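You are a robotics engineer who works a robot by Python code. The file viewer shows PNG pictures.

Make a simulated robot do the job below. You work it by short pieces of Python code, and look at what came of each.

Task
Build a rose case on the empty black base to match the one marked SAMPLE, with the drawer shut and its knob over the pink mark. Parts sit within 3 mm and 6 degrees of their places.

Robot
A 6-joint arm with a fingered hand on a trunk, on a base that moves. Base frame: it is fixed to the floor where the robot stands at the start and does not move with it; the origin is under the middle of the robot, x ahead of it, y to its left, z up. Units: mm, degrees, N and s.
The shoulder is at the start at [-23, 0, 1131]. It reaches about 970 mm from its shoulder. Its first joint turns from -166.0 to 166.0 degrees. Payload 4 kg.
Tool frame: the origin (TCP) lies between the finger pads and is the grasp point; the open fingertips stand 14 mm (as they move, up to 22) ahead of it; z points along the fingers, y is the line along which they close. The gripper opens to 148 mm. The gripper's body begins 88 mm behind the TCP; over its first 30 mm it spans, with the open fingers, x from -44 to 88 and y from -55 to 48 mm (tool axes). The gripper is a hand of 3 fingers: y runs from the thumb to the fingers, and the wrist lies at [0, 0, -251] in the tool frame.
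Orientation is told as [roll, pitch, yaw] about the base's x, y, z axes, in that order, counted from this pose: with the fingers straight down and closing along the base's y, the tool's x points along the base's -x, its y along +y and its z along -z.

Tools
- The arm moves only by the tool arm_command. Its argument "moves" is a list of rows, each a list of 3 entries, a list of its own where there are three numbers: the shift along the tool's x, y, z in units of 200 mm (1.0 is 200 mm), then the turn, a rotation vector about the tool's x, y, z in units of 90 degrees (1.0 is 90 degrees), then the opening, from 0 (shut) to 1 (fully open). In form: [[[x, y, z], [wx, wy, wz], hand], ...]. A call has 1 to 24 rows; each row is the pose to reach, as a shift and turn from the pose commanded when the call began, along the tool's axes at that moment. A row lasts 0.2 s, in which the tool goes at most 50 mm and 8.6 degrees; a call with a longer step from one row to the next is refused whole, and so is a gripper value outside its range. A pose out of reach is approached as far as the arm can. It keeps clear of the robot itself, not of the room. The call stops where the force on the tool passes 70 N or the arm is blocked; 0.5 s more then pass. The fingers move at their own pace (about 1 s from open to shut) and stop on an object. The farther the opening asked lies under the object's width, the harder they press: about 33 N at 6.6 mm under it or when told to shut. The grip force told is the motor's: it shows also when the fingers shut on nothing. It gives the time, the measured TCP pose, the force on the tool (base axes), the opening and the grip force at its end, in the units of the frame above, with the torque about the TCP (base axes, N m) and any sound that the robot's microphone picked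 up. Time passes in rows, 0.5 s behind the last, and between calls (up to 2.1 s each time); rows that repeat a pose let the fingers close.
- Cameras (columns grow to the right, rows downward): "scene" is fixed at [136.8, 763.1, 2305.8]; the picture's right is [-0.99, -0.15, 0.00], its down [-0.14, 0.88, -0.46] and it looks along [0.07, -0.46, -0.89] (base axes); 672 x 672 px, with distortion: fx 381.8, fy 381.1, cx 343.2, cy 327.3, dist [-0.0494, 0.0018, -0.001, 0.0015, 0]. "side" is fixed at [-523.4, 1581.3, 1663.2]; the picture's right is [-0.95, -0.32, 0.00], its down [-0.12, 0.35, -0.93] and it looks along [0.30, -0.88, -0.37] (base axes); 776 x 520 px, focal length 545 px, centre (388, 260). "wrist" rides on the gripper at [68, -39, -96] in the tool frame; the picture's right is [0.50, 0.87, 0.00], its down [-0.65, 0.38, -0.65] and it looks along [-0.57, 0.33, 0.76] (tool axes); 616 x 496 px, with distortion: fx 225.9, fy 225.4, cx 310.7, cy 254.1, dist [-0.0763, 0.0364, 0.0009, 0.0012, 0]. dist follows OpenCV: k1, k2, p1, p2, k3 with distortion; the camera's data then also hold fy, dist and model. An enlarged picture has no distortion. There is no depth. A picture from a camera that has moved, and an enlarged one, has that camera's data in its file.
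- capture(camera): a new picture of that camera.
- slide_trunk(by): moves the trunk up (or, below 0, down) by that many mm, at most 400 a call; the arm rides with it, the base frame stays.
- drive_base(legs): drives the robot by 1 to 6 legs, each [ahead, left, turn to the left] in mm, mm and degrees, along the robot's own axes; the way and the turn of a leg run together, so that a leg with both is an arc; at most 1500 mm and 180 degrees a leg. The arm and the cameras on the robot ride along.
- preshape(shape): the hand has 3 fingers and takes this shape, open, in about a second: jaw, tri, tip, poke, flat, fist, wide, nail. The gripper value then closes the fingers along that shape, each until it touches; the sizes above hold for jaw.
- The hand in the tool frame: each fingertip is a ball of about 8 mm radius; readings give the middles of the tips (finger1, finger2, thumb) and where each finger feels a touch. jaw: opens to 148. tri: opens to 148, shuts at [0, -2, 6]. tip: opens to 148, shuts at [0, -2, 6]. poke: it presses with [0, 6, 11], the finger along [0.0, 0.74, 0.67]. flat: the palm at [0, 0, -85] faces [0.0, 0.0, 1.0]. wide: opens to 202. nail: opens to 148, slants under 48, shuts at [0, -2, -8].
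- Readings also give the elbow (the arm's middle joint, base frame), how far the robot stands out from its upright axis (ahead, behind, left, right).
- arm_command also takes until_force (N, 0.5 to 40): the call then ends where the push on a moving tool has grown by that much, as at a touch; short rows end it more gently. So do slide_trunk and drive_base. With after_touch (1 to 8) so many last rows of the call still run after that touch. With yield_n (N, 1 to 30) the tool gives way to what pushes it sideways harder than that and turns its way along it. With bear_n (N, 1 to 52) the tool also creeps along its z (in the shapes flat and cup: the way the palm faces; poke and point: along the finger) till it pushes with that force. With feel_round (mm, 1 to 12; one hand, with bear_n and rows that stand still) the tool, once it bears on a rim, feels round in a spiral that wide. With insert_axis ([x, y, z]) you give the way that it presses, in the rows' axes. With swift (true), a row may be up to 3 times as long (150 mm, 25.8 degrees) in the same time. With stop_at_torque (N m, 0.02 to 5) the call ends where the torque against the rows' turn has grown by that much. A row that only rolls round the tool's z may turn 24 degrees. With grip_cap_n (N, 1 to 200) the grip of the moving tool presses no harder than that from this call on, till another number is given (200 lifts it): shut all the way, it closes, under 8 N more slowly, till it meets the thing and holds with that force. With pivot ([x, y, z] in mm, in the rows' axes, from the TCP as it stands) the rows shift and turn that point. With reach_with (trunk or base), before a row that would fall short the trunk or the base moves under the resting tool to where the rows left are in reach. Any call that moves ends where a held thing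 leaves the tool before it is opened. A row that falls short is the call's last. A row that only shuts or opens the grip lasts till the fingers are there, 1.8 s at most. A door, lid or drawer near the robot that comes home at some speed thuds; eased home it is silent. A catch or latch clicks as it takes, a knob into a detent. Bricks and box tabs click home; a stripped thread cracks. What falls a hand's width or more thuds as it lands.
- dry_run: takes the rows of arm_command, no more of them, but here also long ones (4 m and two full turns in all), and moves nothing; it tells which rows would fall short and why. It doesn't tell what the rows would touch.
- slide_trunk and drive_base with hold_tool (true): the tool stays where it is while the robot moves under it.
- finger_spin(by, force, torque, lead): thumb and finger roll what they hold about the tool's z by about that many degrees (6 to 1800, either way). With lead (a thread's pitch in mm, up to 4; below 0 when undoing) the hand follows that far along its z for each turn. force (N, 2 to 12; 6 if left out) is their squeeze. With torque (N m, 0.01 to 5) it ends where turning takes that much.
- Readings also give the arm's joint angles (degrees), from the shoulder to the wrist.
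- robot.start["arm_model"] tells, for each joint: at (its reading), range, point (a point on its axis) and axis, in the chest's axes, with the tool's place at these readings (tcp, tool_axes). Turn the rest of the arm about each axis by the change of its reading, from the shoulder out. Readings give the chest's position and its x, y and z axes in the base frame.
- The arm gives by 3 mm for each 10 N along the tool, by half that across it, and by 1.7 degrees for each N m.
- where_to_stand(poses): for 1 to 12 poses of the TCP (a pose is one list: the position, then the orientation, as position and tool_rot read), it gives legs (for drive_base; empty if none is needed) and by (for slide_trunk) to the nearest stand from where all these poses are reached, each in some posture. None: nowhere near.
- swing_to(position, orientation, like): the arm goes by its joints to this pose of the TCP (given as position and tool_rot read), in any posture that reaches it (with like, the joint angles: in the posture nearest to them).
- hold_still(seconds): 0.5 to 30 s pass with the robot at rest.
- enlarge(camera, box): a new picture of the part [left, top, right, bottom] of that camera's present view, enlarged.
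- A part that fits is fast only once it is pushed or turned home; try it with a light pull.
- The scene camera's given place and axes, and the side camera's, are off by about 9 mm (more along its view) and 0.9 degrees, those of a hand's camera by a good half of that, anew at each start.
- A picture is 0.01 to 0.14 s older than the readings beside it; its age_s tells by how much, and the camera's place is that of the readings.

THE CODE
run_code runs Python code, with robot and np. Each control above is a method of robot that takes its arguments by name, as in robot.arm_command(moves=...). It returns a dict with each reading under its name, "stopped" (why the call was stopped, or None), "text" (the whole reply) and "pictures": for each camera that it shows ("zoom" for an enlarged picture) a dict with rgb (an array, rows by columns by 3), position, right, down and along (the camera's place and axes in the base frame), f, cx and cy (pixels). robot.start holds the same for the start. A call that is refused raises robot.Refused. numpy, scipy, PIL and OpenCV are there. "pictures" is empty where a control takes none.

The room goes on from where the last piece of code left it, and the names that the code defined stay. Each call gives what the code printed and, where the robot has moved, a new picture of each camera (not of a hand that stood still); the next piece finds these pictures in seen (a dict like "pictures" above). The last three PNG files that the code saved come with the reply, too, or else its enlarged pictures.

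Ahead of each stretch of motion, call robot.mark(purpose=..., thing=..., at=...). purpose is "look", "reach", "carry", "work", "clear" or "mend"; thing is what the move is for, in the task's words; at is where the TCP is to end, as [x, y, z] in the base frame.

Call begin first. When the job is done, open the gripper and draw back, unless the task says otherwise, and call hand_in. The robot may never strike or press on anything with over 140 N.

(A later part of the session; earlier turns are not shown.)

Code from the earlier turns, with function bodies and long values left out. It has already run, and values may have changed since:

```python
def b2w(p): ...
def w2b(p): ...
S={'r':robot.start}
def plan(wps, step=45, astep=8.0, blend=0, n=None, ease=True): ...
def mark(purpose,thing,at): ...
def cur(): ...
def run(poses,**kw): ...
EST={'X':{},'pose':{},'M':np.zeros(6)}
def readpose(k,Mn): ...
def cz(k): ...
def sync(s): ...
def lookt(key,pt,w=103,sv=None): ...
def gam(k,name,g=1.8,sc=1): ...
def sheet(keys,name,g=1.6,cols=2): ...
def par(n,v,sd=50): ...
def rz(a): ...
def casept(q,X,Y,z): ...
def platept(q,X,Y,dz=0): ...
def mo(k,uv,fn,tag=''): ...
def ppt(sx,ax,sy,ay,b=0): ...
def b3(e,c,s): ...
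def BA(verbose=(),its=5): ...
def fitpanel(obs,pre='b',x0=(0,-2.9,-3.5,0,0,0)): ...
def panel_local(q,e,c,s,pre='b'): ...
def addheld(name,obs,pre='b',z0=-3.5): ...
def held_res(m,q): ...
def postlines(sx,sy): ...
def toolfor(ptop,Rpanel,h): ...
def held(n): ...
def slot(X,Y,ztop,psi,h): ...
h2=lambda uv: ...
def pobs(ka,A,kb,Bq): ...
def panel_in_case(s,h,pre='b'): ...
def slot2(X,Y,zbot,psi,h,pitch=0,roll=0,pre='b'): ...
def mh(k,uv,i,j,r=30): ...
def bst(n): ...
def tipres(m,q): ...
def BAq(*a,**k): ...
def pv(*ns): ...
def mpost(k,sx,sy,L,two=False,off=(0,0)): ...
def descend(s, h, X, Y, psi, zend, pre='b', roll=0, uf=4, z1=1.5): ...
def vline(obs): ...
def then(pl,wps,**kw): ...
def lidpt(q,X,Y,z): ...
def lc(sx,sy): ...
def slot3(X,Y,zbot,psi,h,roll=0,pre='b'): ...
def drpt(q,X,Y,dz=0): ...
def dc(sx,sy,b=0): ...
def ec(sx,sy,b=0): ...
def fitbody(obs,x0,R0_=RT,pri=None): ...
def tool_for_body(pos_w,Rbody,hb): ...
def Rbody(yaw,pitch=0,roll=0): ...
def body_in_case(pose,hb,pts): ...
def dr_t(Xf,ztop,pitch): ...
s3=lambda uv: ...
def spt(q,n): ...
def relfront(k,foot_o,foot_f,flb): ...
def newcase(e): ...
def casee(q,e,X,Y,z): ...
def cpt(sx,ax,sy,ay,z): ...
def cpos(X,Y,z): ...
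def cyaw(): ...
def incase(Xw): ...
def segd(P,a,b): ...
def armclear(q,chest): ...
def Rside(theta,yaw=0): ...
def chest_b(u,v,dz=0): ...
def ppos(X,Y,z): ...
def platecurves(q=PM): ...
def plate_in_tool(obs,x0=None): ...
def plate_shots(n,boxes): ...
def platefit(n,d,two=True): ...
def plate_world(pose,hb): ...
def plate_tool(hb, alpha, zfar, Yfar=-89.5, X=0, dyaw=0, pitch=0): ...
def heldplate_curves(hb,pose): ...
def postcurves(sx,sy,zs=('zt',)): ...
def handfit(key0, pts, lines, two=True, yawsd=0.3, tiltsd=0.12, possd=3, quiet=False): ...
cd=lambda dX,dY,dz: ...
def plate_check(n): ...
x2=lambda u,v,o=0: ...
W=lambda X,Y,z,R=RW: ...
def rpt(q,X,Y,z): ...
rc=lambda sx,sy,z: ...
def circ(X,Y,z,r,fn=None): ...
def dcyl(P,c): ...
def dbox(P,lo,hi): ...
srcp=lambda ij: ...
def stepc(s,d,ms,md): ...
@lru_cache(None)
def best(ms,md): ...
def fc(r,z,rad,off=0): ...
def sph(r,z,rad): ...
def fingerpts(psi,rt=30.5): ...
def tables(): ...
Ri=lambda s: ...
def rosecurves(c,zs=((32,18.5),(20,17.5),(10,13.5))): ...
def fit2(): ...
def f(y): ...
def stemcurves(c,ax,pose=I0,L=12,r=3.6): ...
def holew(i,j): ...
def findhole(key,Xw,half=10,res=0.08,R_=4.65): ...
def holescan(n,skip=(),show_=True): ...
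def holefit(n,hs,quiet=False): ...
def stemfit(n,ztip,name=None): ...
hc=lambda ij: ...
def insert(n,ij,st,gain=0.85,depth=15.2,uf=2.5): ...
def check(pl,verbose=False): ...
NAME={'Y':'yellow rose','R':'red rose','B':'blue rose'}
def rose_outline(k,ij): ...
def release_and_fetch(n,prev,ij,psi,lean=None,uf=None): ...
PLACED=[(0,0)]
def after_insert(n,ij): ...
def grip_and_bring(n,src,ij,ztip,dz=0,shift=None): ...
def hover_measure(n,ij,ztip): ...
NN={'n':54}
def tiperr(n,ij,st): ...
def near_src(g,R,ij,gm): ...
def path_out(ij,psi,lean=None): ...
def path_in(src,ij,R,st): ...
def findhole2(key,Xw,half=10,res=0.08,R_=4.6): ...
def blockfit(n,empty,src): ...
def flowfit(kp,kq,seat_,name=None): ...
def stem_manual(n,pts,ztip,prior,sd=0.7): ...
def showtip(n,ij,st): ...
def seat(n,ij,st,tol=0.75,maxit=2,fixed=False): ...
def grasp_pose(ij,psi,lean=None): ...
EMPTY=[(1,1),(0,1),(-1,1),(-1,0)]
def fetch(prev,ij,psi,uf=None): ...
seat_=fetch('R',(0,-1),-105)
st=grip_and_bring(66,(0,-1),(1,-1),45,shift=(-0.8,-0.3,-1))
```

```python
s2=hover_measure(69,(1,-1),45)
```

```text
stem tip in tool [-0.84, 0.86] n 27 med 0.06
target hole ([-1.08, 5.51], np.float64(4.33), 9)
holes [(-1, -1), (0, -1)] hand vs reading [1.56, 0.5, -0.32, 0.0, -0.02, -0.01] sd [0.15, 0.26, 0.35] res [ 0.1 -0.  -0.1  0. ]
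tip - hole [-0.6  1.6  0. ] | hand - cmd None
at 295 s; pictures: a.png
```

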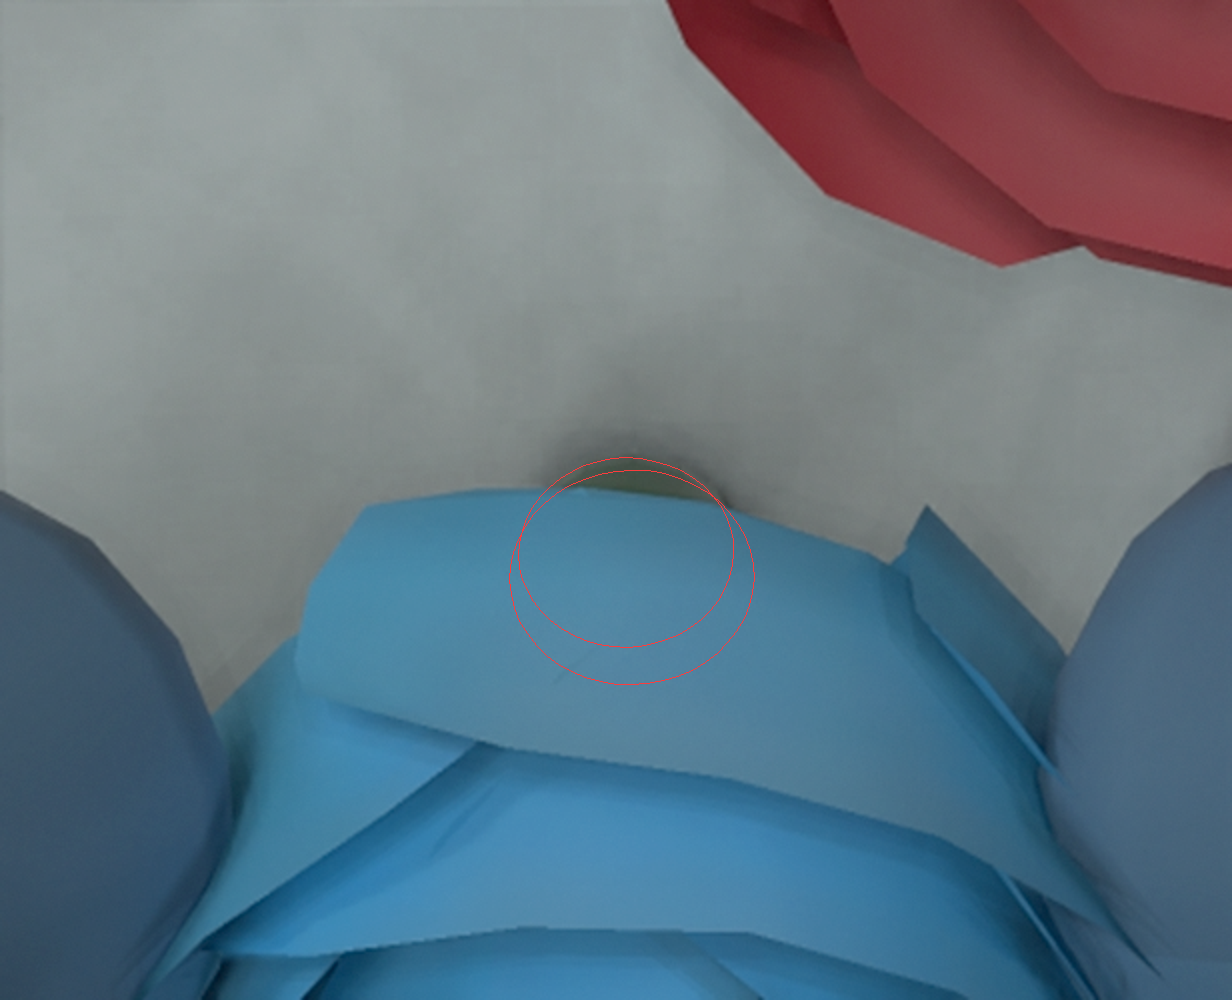

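```python
st=np.array([-1.0,0.75,45.])
mark('carry',NAME['B'],w2b(holew(1,-1))+[0,0,31])
sync('w69');p,R=cur();pb=w2b(p);d=np.array([0.7,-1.7,0.6])
r=run([(b2w(pb+d*s+[0,0,0.3]),R,0.) for s in(0.6,1)],until_force=3)
s2=hover_measure(70,(1,-1),45);NN['n']=70;print(tiperr(70,(1,-1),st))
```

```text
t 295.8 stop None | bench [ 997.2 -773.1  895.7] rpy [-0.1, 0.1, -105.2] | F [-1.3 -0.6  0.4] T [0.02, -0.02, -0.03] | grip 30.9 10.3 | q [155.7, 78.5, 0.0, 35.2, 3.2, 73.0, 8.6]
    {'touch': [[15.4, 7.7, 4.8], [-14.8, 9.4, 5.5], [-0.1, -17.5, 5.8]], "joints allow a turn about the tool's z of": [160.0, -180.0], 'stops so far': 1}
   meas-cmd [-0.6  0.9 -0.7] [-0.02, -0.02, 0.03]
stem tip in tool [-0.71, 0.75] n 27 med 0.02
target hole None
holes [(-1, -1), (0, -1)] hand vs reading [0.61, -0.12, -0.47, -0.0, -0.02, 0.01] sd [0.15, 0.25, 0.35] res [ 0.2  0.  -0.2 -0.1]
tip - hole [-0.   0.6 -0.3] | hand - cmd [-0.   0.6 -1.2]
[-0.1  0.3 -0.3]
at 296 s; pictures: scene, wrist, side, a.png
```

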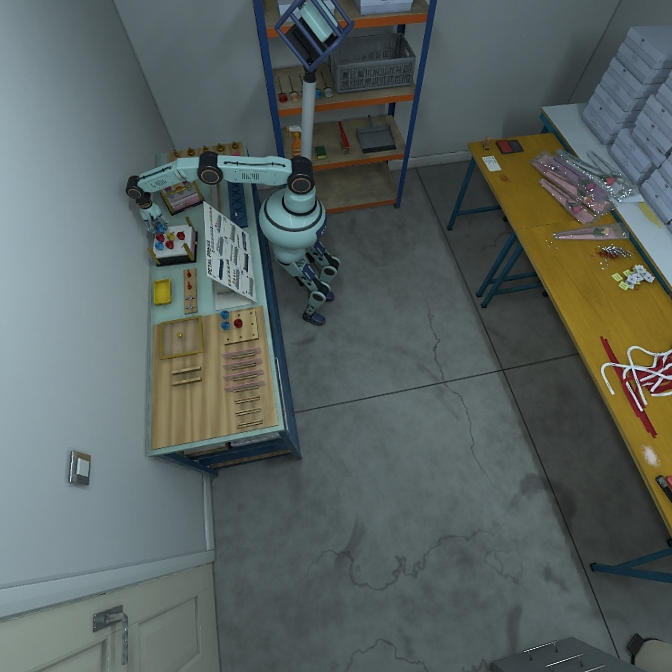

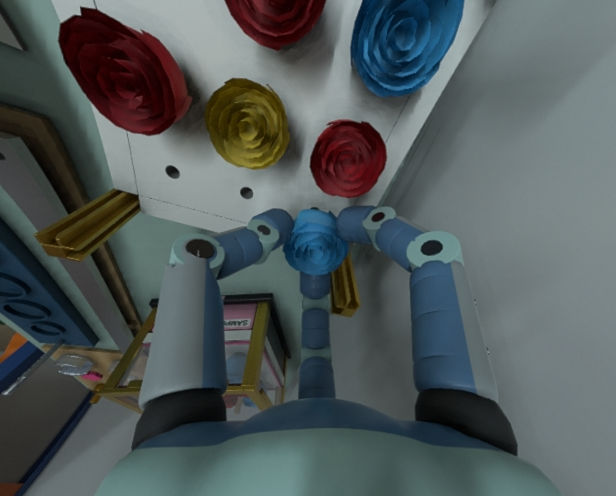

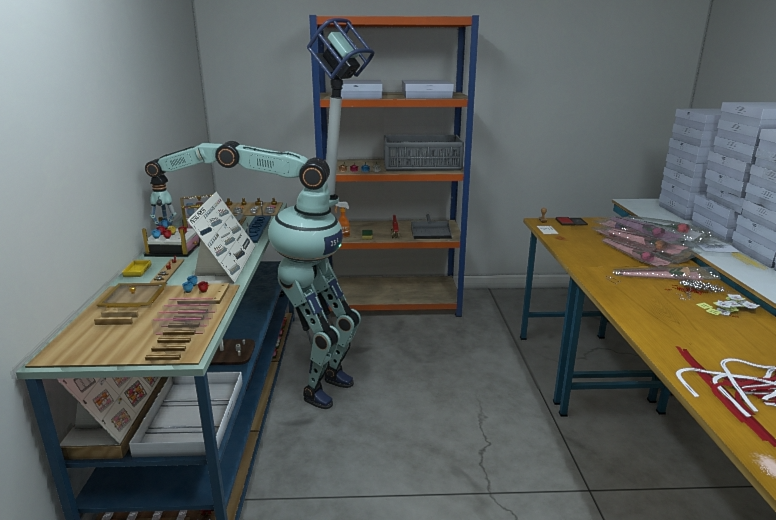

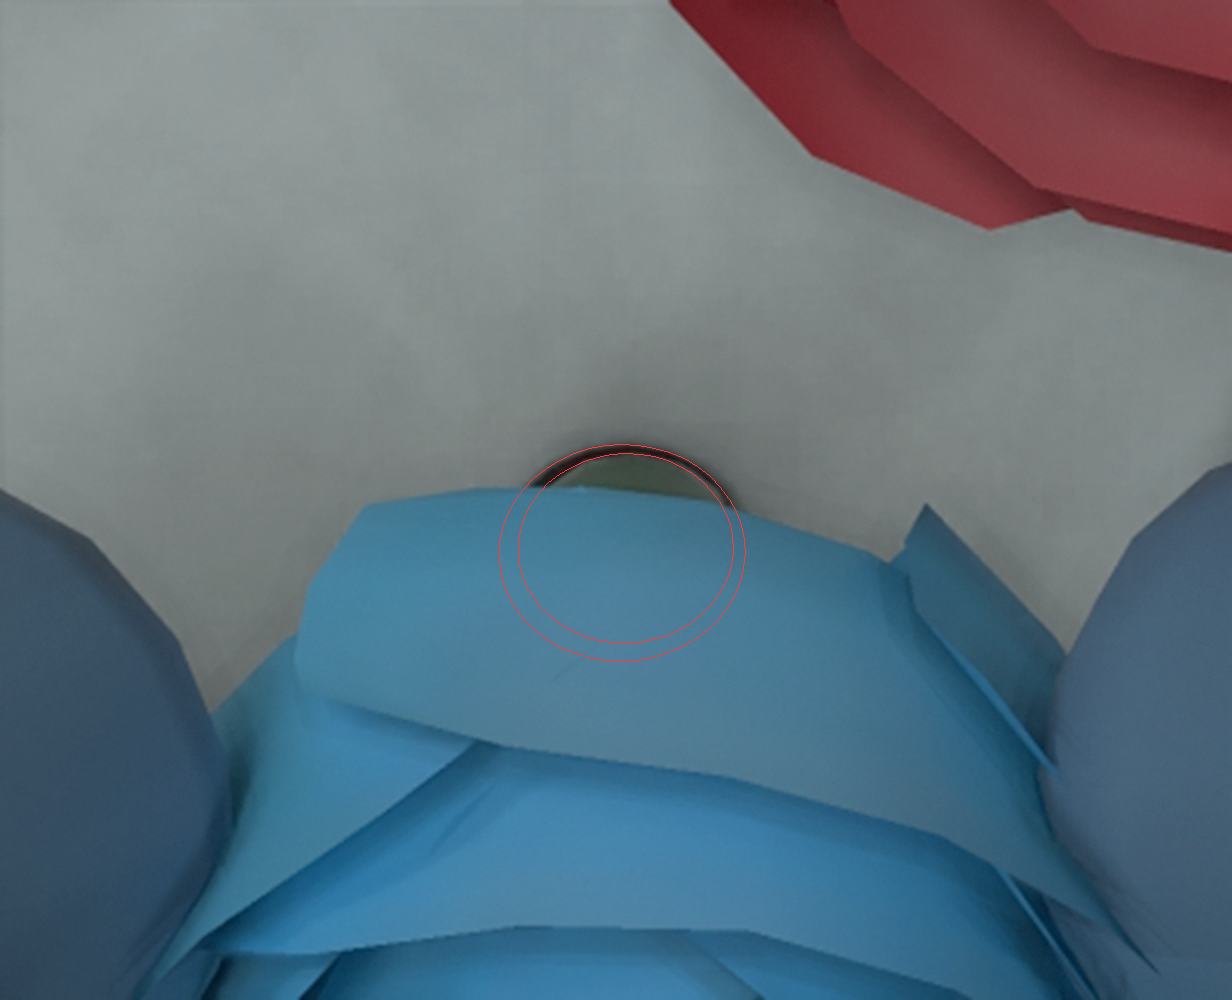

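```python
p,R=cur();pb=w2b(p);z1=S['r']['position'][2]
r=run(plan([(pb+[0,0,-16],R,0)],n=5,ease=False),until_force=2.5)
print('sank',z1-r['position'][2]);NN['n']=71;after_insert(71,(1,-1))
```

```text
t 297.6 stop stopped in row 5: the force on the tool changed by as much as was asked; the commanded pose now lies on the row's line, as far along as the tool got | bench [ 999.  -774.4  881.7] rpy [-0.1, 0.1, -105.2] | F [-0.6 -0.6  0.2] T [0.0, -0.02, -0.01] | grip 30.9 10.1 | q [155.7, 79.8, 0.0, 34.7, 3.2, 72.1, 8.6]
    {'touch': [[15.3, 8.7, 5.0], [-14.7, 8.7, 4.7], [0.1, -16.4, 6.0]], "joints allow a turn about the tool's z of": [160.0, -180.0], 'stops so far': 1, 'stopped in row 5': "the force on the tool changed by as much as was asked; the commanded pose now lies on the row's line, as far along as the tool got"}
sank 14.0
a.png ['w71_r', 'd_r71'] tile 776 520
at 298 s; pictures: scene, wrist, side, a.png
```

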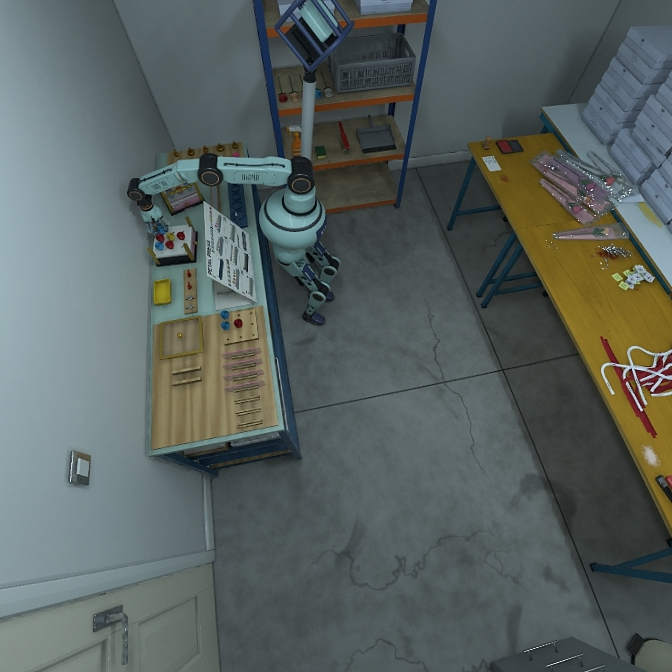

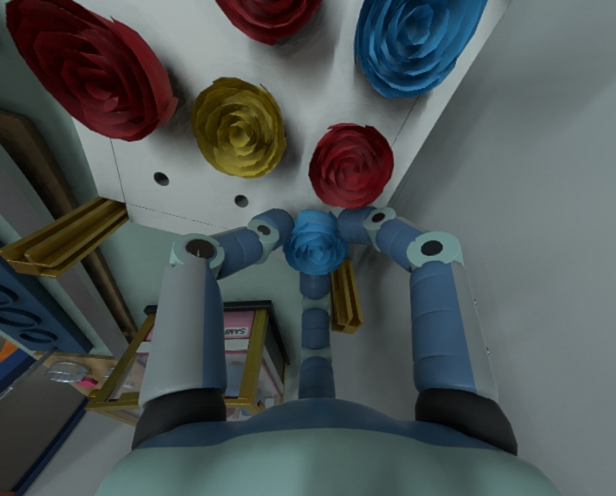

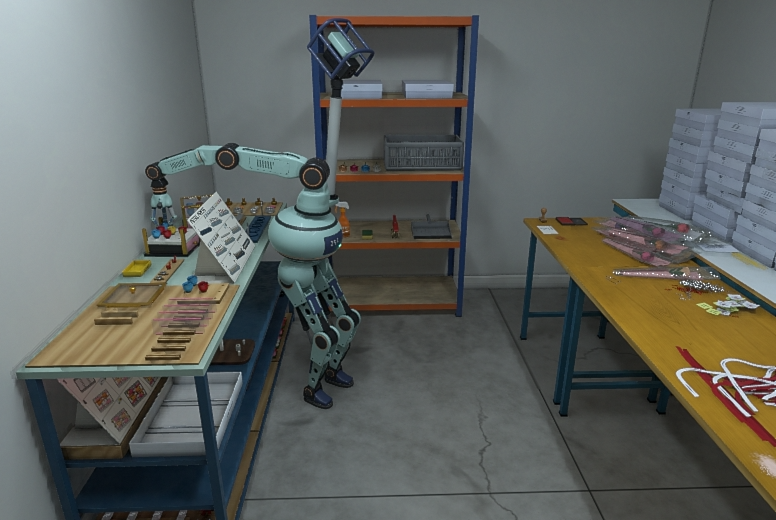

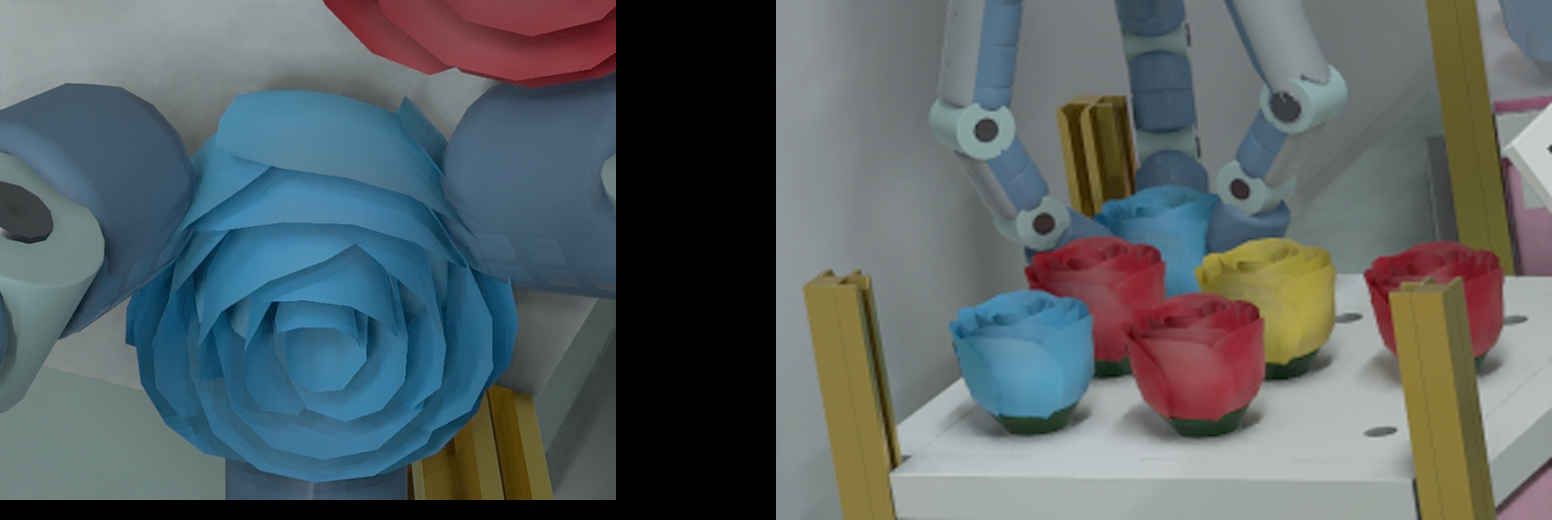

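```python
PLACED.append((1,-1));S['cmd']=readpose('w71_r',EST['Mn']);EMPTY.append((0,-1))
seat_=fetch('B',(0,0),-99)
print(seat_,NN)
```

```text
t 298.7 stop None | bench [ 999.1 -774.4  881.4] rpy [-0.1, 0.1, -105.2] | F [-0.9 -0.9  0.3] T [-0.01, 0.01, 0.02] | grip 40.4 0.0 | q [155.7, 79.9, 0.0, 34.7, 3.2, 72.1, 8.6]
    {'mean force': [-0.02, 0.01, 0.46], "joints allow a turn about the tool's z of": [160.0, -180.0], 'stops so far': 1}
   meas-cmd [ 0.2 -0.4 -0.4] [-0.03, -0.04, -0.04]
t 303.5 stop None | bench [ 673.6 -202.9  832.7] rpy [0.1, -0.3, -99.1] | F [-0.4  0.4 -0.4] T [0.05, -0.02, -0.04] | grip 44.1 0.1 | q [96.7, 61.7, 0.0, 69.9, 9.2, 49.8, 56.6]
    {"joints allow a turn about the tool's z of": [110.0, -220.0], 'stops so far': 1}
   meas-cmd [-2.  -2.4 -2.3] [-0.31, -0.05, -0.1]
(1, 1) ([0.01, -0.39], np.float64(4.62), 72)
(0, 1) ([0.12, -0.49], np.float64(4.68), 72)
(-1, 1) ([0.22, -0.49], np.float64(4.69), 72)
(-1, 0) ([0.24, -0.4], np.float64(4.66), 72)
(-1, -1) None
(0, -1) ([0.18, -0.29], np.float64(4.64), 72)
hand vs reading [-0.21, 0.49, 0.22, 0.01, -0.01, -0.03] res [-0.1  0.3  0.1 -0.3 -0.1  0.   0.   0.   0.1 -0. ] seat in tool [1.73, 1.38, 30.35]
shift to centre [2.1 2.  1.6]
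[ 1.7  1.4 30.4] {'n': 72}
at 304 s; pictures: scene, wrist, side, a.png, b.png
```

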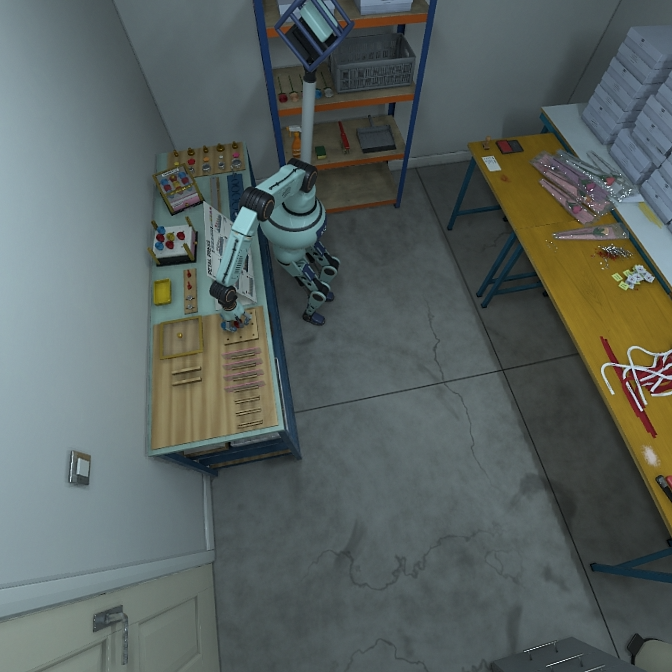

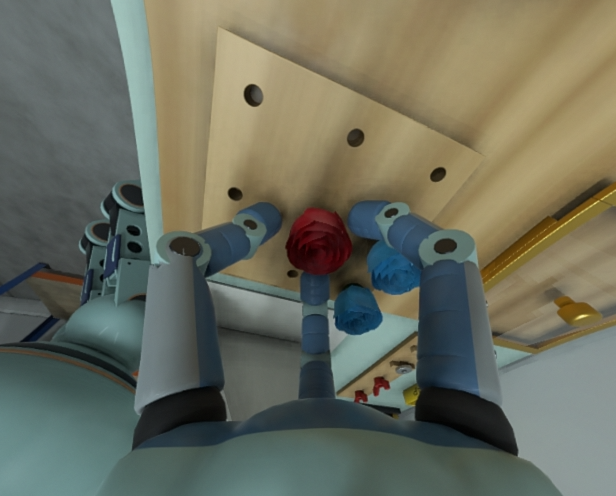

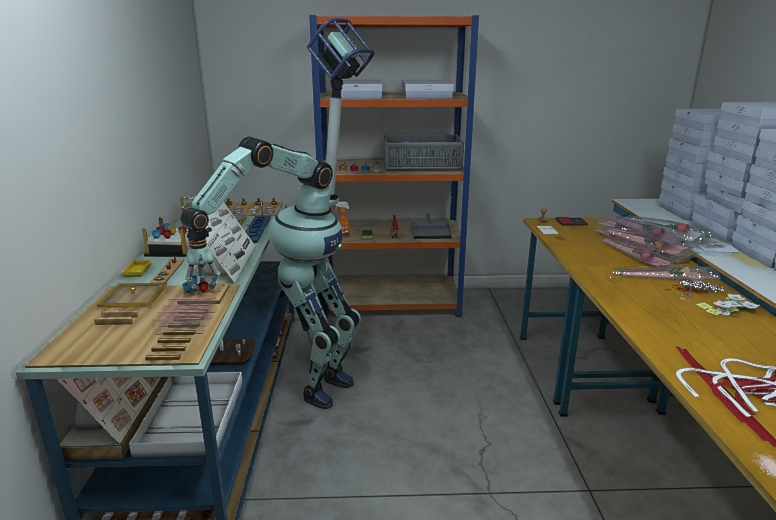

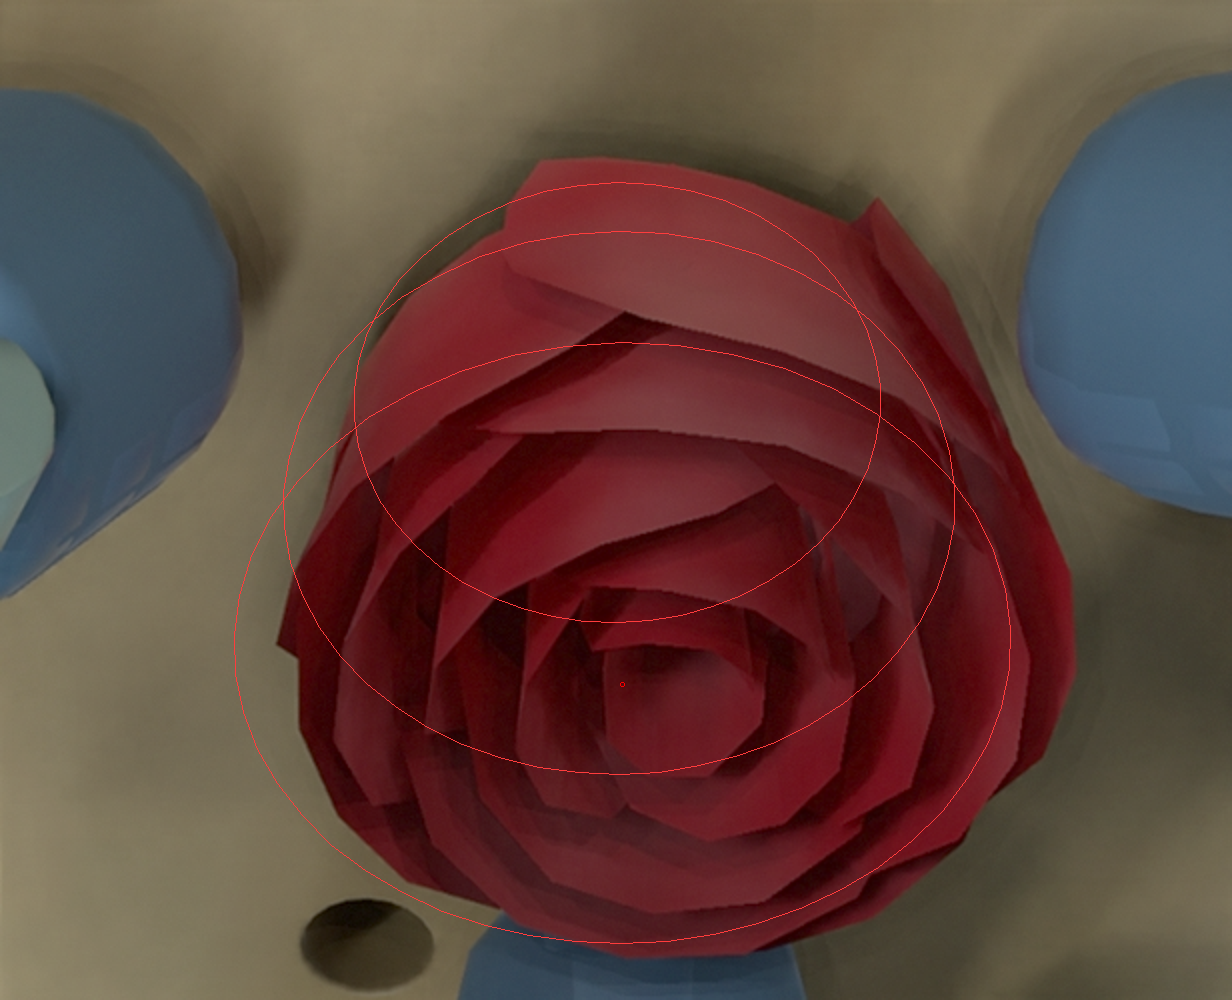

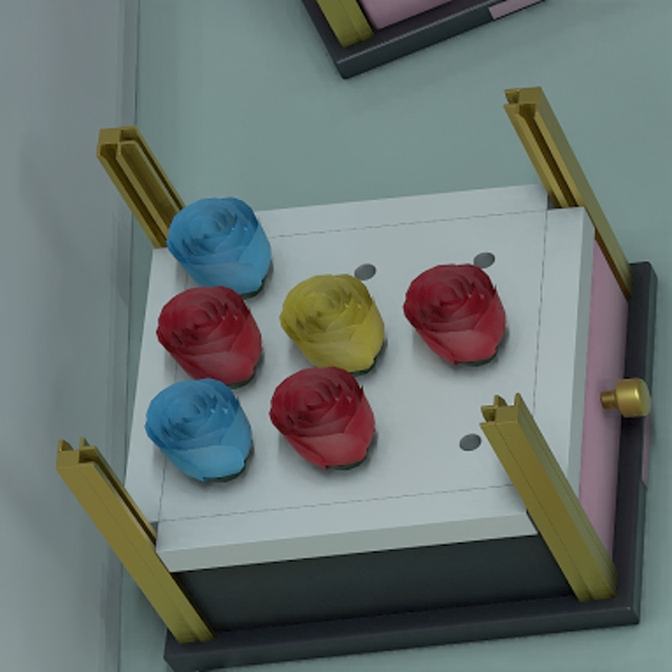

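```python
st=grip_and_bring(73,(0,0),(0,-1),45,shift=(1.4,1.3,1.3))
NN['n']=73
print(st)
```

```text
t 304.0 stop None | bench [ 674.3 -199.9  834.2] rpy [0.1, -0.3, -99.1] | F [ 0.4  0.2 -0.1] T [-0.01, 0.0, 0.0] | grip 44.1 0.1 | q [96.8, 61.9, 0.0, 69.3, 9.1, 50.3, 56.6]
    {"joints allow a turn about the tool's z of": [110.0, -220.0], 'stops so far': 1}
   meas-cmd [-2.7 -0.8 -2.1] [-0.31, -0.05, -0.1]
t 305.1 stop None | bench [ 674.2 -200.   833.9] rpy [0.1, -0.3, -99.1] | F [ 0.2 -0.5 -0.1] T [0.01, -0.0, 0.02] | grip 29.9 9.7 | q [96.8, 61.9, 0.0, 69.3, 9.1, 50.3, 56.6]
    {'mean force': [-0.29, 0.03, 0.23], 'touch': [[16.0, 8.2, 6.7], [-14.9, 10.3, 6.4], [0.4, -16.0, 5.9]], "joints allow a turn about the tool's z of": [110.0, -220.0], 'stops so far': 1}
   meas-cmd [-2.8 -0.9 -2.4] [-0.31, -0.05, -0.1]
24 rows; min clearance {'fore': 98, 'elb': 166, 'up': 212, 'hand': 41, 'cam': 92, 'fing': 56} reach 692
t 310.4 stop None | bench [ 947.3 -772.6  898.2] rpy [0.0, -0.1, -99.0] | F [-0.6  0.4 -0.1] T [-0.02, -0.02, 0.02] | grip 31.0 10.2 | q [155.9, 65.8, 0.0, 61.0, 3.3, 59.8, 1.5]
    {'touch': [[16.0, 8.5, 4.8], [-14.6, 8.6, 4.8], [-0.9, -16.7, 6.1]], "joints allow a turn about the tool's z of": [170.0, -170.0], 'stops so far': 1}
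   meas-cmd [-1.5 -1.9 -1.3] [-0.1, 0.02, 0.0]
stem tip in tool [-1.22, 1.69] n 28 med 0.1
target hole ([-1.13, -0.11], np.float64(4.59), 33)
holes [(-1, -1), (0, -1)] hand vs reading [0.98, 0.42, 0.63, 0.0, 0.01, 0.02] sd [0.1, 0.18, 0.29] res [-0.3  0.   0.2  0. ]
tip - hole [ 1.1 -2.1  3.4] | hand - cmd [-0.7 -1.  -0.6]
[-1.2  1.7 45. ]
at 310 s; pictures: scene, wrist, side, a.png
```

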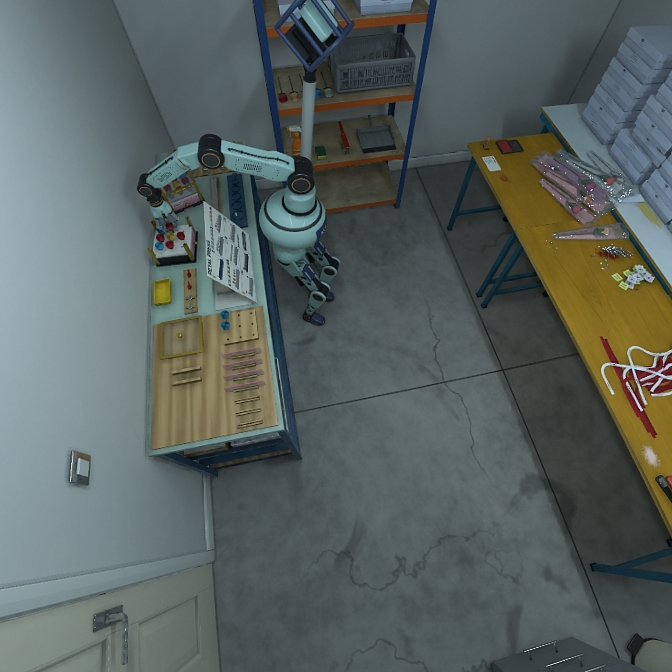

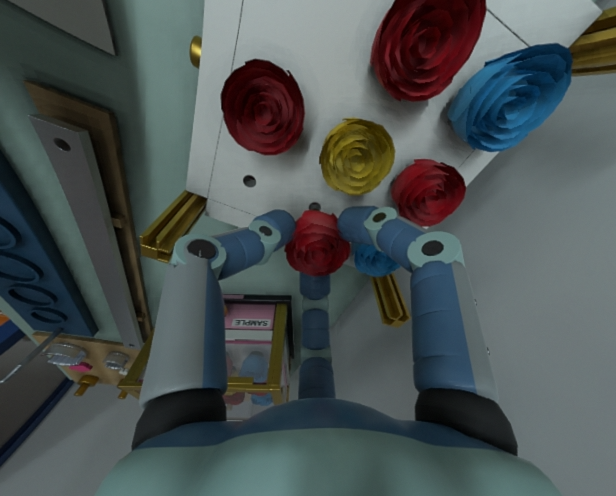

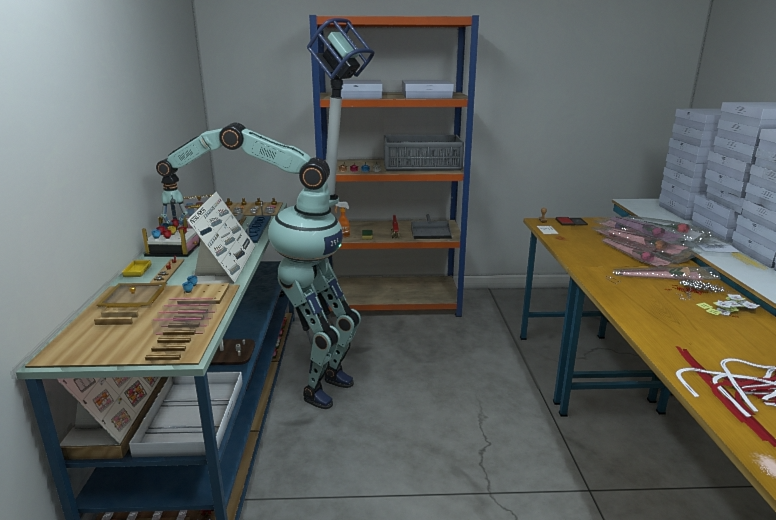

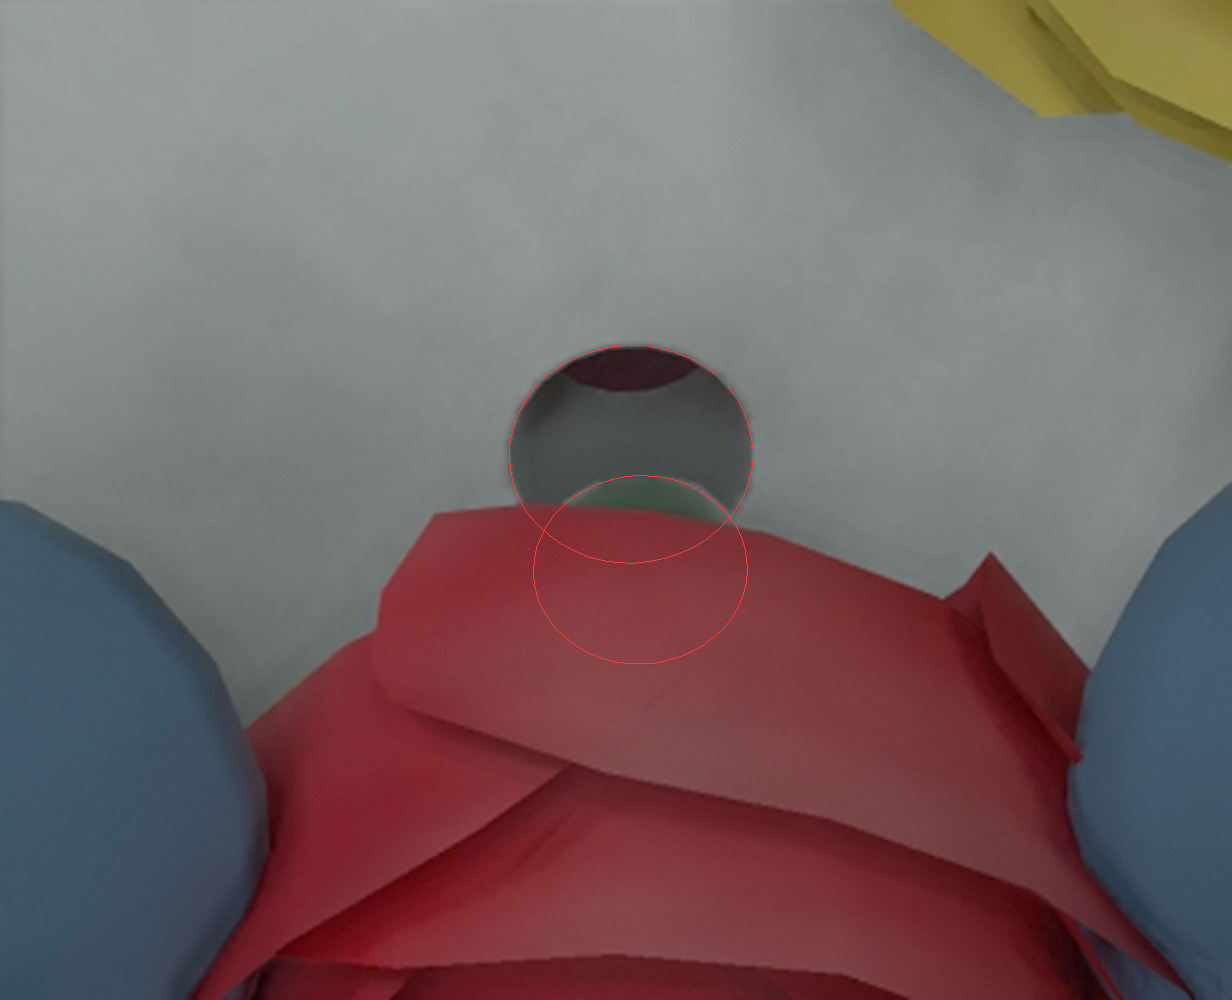

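```python
seat(73,(0,-1),st,fixed=True)
print(PLACED,NN)
```

```text
t 311.1 stop None | bench [ 946.5 -769.4  897.6] rpy [0.0, -0.1, -99.0] | F [-0.4  0.6 -0.6] T [0.0, -0.02, 0.03] | grip 31.0 9.4 | q [155.8, 65.7, 0.0, 61.6, 3.4, 59.3, 1.6]
    {'touch': [[15.2, 8.5, 4.4], [-15.1, 9.2, 4.8], [-0.3, -16.2, 5.4]], "joints allow a turn about the tool's z of": [170.0, -170.0], 'stops so far': 1}
   meas-cmd [-0.6  0.4  0.3] [-0.02, 0.02, -0.0]
stem tip in tool [-1.27, 1.75] n 27 med 0.11
target hole None
holes [(-1, -1)] hand vs reading [0.9, -1.04, 0.05, -0.0, -0.0, 0.0] sd [0.15, 0.39, 0.69] res [0. 0.]
tip - hole [ 0.2 -1.1  1.6] | hand - cmd [-0.  -0.8 -0.2]
  now [ 0.1 -1.   1.6]
t 311.8 stop None | bench [ 945.4 -769.   898.9] rpy [0.0, -0.1, -99.0] | F [-0.  -0.1 -0.8] T [0.02, -0.03, 0.0] | grip 31.0 9.9 | q [155.7, 65.6, 0.0, 61.5, 3.4, 59.5, 1.7]
    {'touch': [[16.2, 9.2, 4.6], [-14.6, 9.4, 4.9], [-0.3, -16.7, 5.9]], "joints allow a turn about the tool's z of": [170.0, -170.0], 'stops so far': 1}
   meas-cmd [-1.6  0.8  1.8] [-0.03, 0.05, 0.05]
stem tip in tool [-1.04, 0.86] n 28 med 0.14
target hole None
holes [(-1, -1)] hand vs reading [1.46, -0.15, -0.01, -0.0, -0.0, 0.0] sd [0.15, 0.39, 0.69] res [0. 0.]
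tip - hole [-0.7  1.1  3. ] | hand - cmd [0.1 0.9 1.4]
  now [0.1 0.8 3. ]
t 313.8 stop stopped in row 6: the force on the tool changed by as much as was asked; the commanded pose now lies on the row's line, as far along as the tool got | bench [ 944.8 -769.7  881.5] rpy [0.0, -0.1, -99.0] | F [-0.   0.5  1.5] T [0.02, -0.03, 0.0] | grip 31.1 9.8 | q [155.7, 67.0, 0.0, 61.6, 3.4, 57.9, 1.6]
    {'touch': [[15.7, 8.1, 5.2], [-16.0, 8.9, 5.1], [0.7, -15.9, 6.5]], "joints allow a turn about the tool's z of": [170.0, -170.0], 'stops so far': 1, 'stopped in row 6': "the force on the tool changed by as much as was asked; the commanded pose now lies on the row's line, as far along as the tool got"}
sank 14.4
a.png ['w76_r', 'd_r76'] tile 776 520
[(0, 0), (1, 0), (1, 1), (-1, 0), (0, 1), (1, -1), (0, -1)] {'n': 76}
at 314 s; pictures: scene, wrist, side, a.png
```

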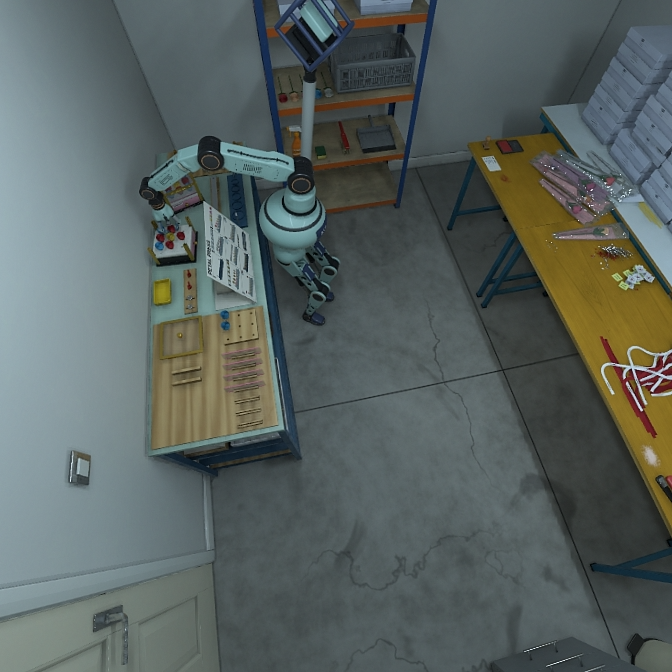

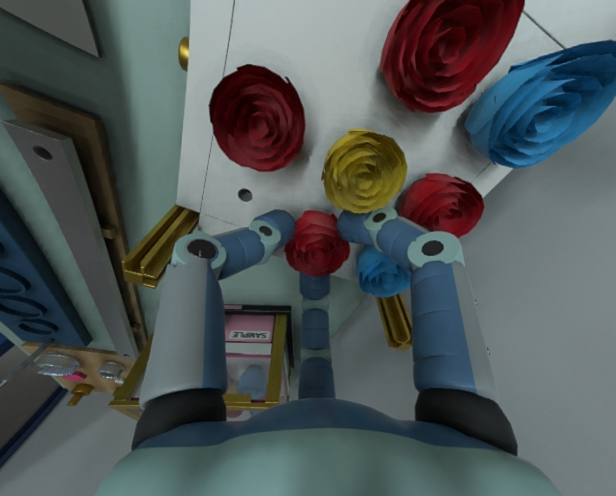

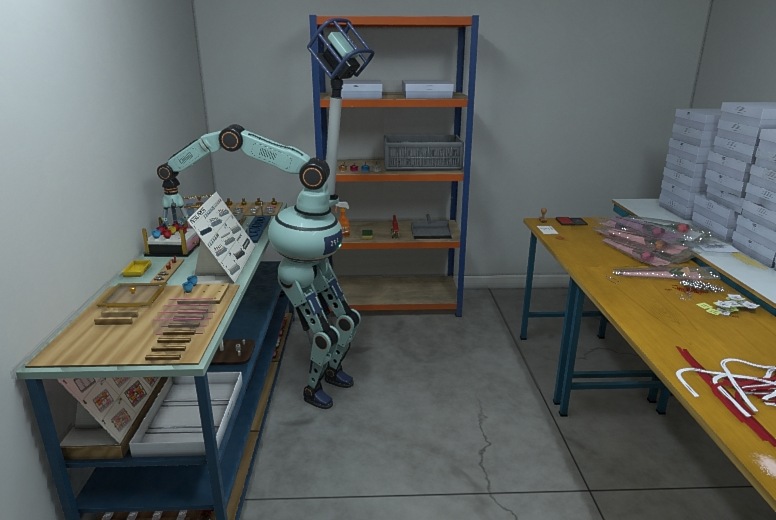

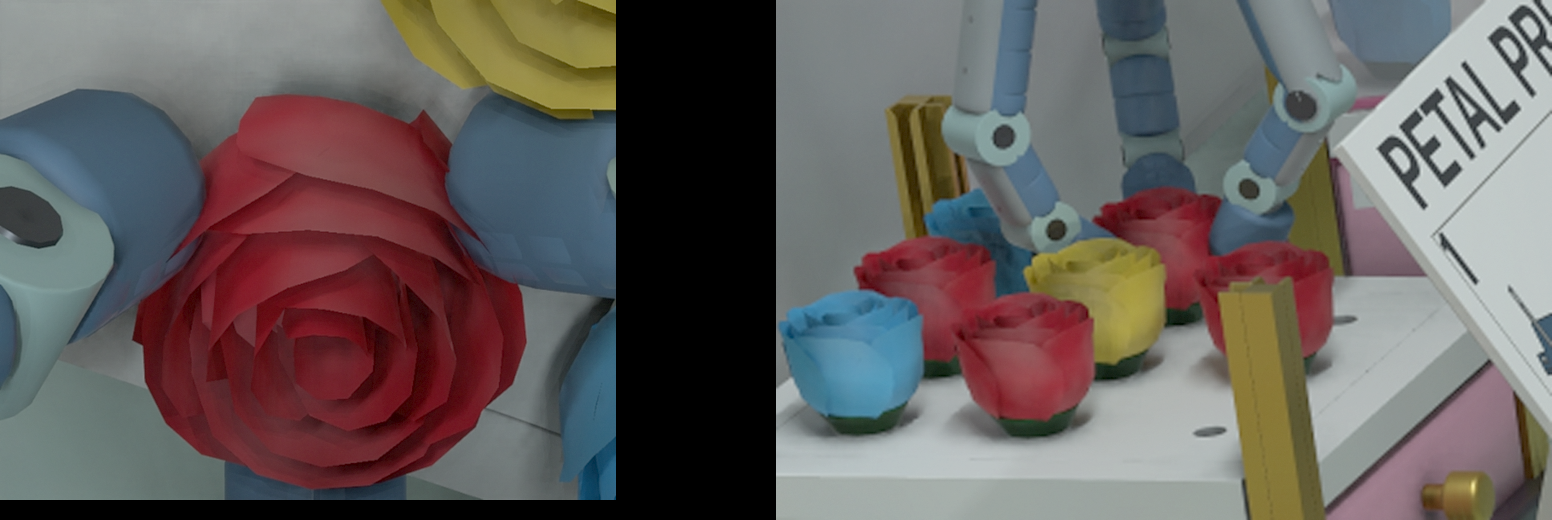

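```python
EMPTY.append((0,0))
seat_=fetch('R',(1,-1),-111)
print(seat_,NN)
```

```text
t 315.1 stop None | bench [ 944.9 -769.7  881.2] rpy [0.0, -0.1, -99.0] | F [-0.6 -1.   0.5] T [-0.0, -0.01, 0.01] | grip 42.0 0.1 | q [155.7, 67.0, 0.0, 61.6, 3.4, 57.9, 1.5]
    {'mean force': [0.02, -0.21, 0.12], "joints allow a turn about the tool's z of": [170.0, -170.0], 'stops so far': 1}
   meas-cmd [-0.3 -0.  -0.9] [-0.02, 0.06, 0.01]
t 319.6 stop None | bench [ 733.2 -257.1  834.7] rpy [-0.1, 0.0, -111.0] | F [-0.3 -0.3  0.4] T [-0.0, 0.02, 0.0] | grip 45.7 0.0 | q [104.1, 62.0, 0.0, 71.1, 9.4, 49.2, 60.8]
    {"joints allow a turn about the tool's z of": [110.0, -230.0], 'stops so far': 1}
   meas-cmd [ 1.7 -0.4 -0.3] [0.04, 0.09, 0.0]
(-1, -1) ([1.42, 0.38], np.float64(4.65), 67)
(0, -1) ([1.08, 0.39], np.float64(4.64), 62)
(0, 0) ([0.97, -0.01], np.float64(4.68), 72)
hand vs reading [-0.76, 0.12, 0.8, -0.02, 0.03, -0.04] res [-0.   0.2 -0.4  0.1  0.3 -0.2] seat in tool [-0.89, -1.03, 32.44]
shift to centre [-0.7 -0.  -0.4]
[-0.9 -1.  32.4] {'n': 77}
at 320 s; pictures: scene, wrist, side, a.png, b.png
```

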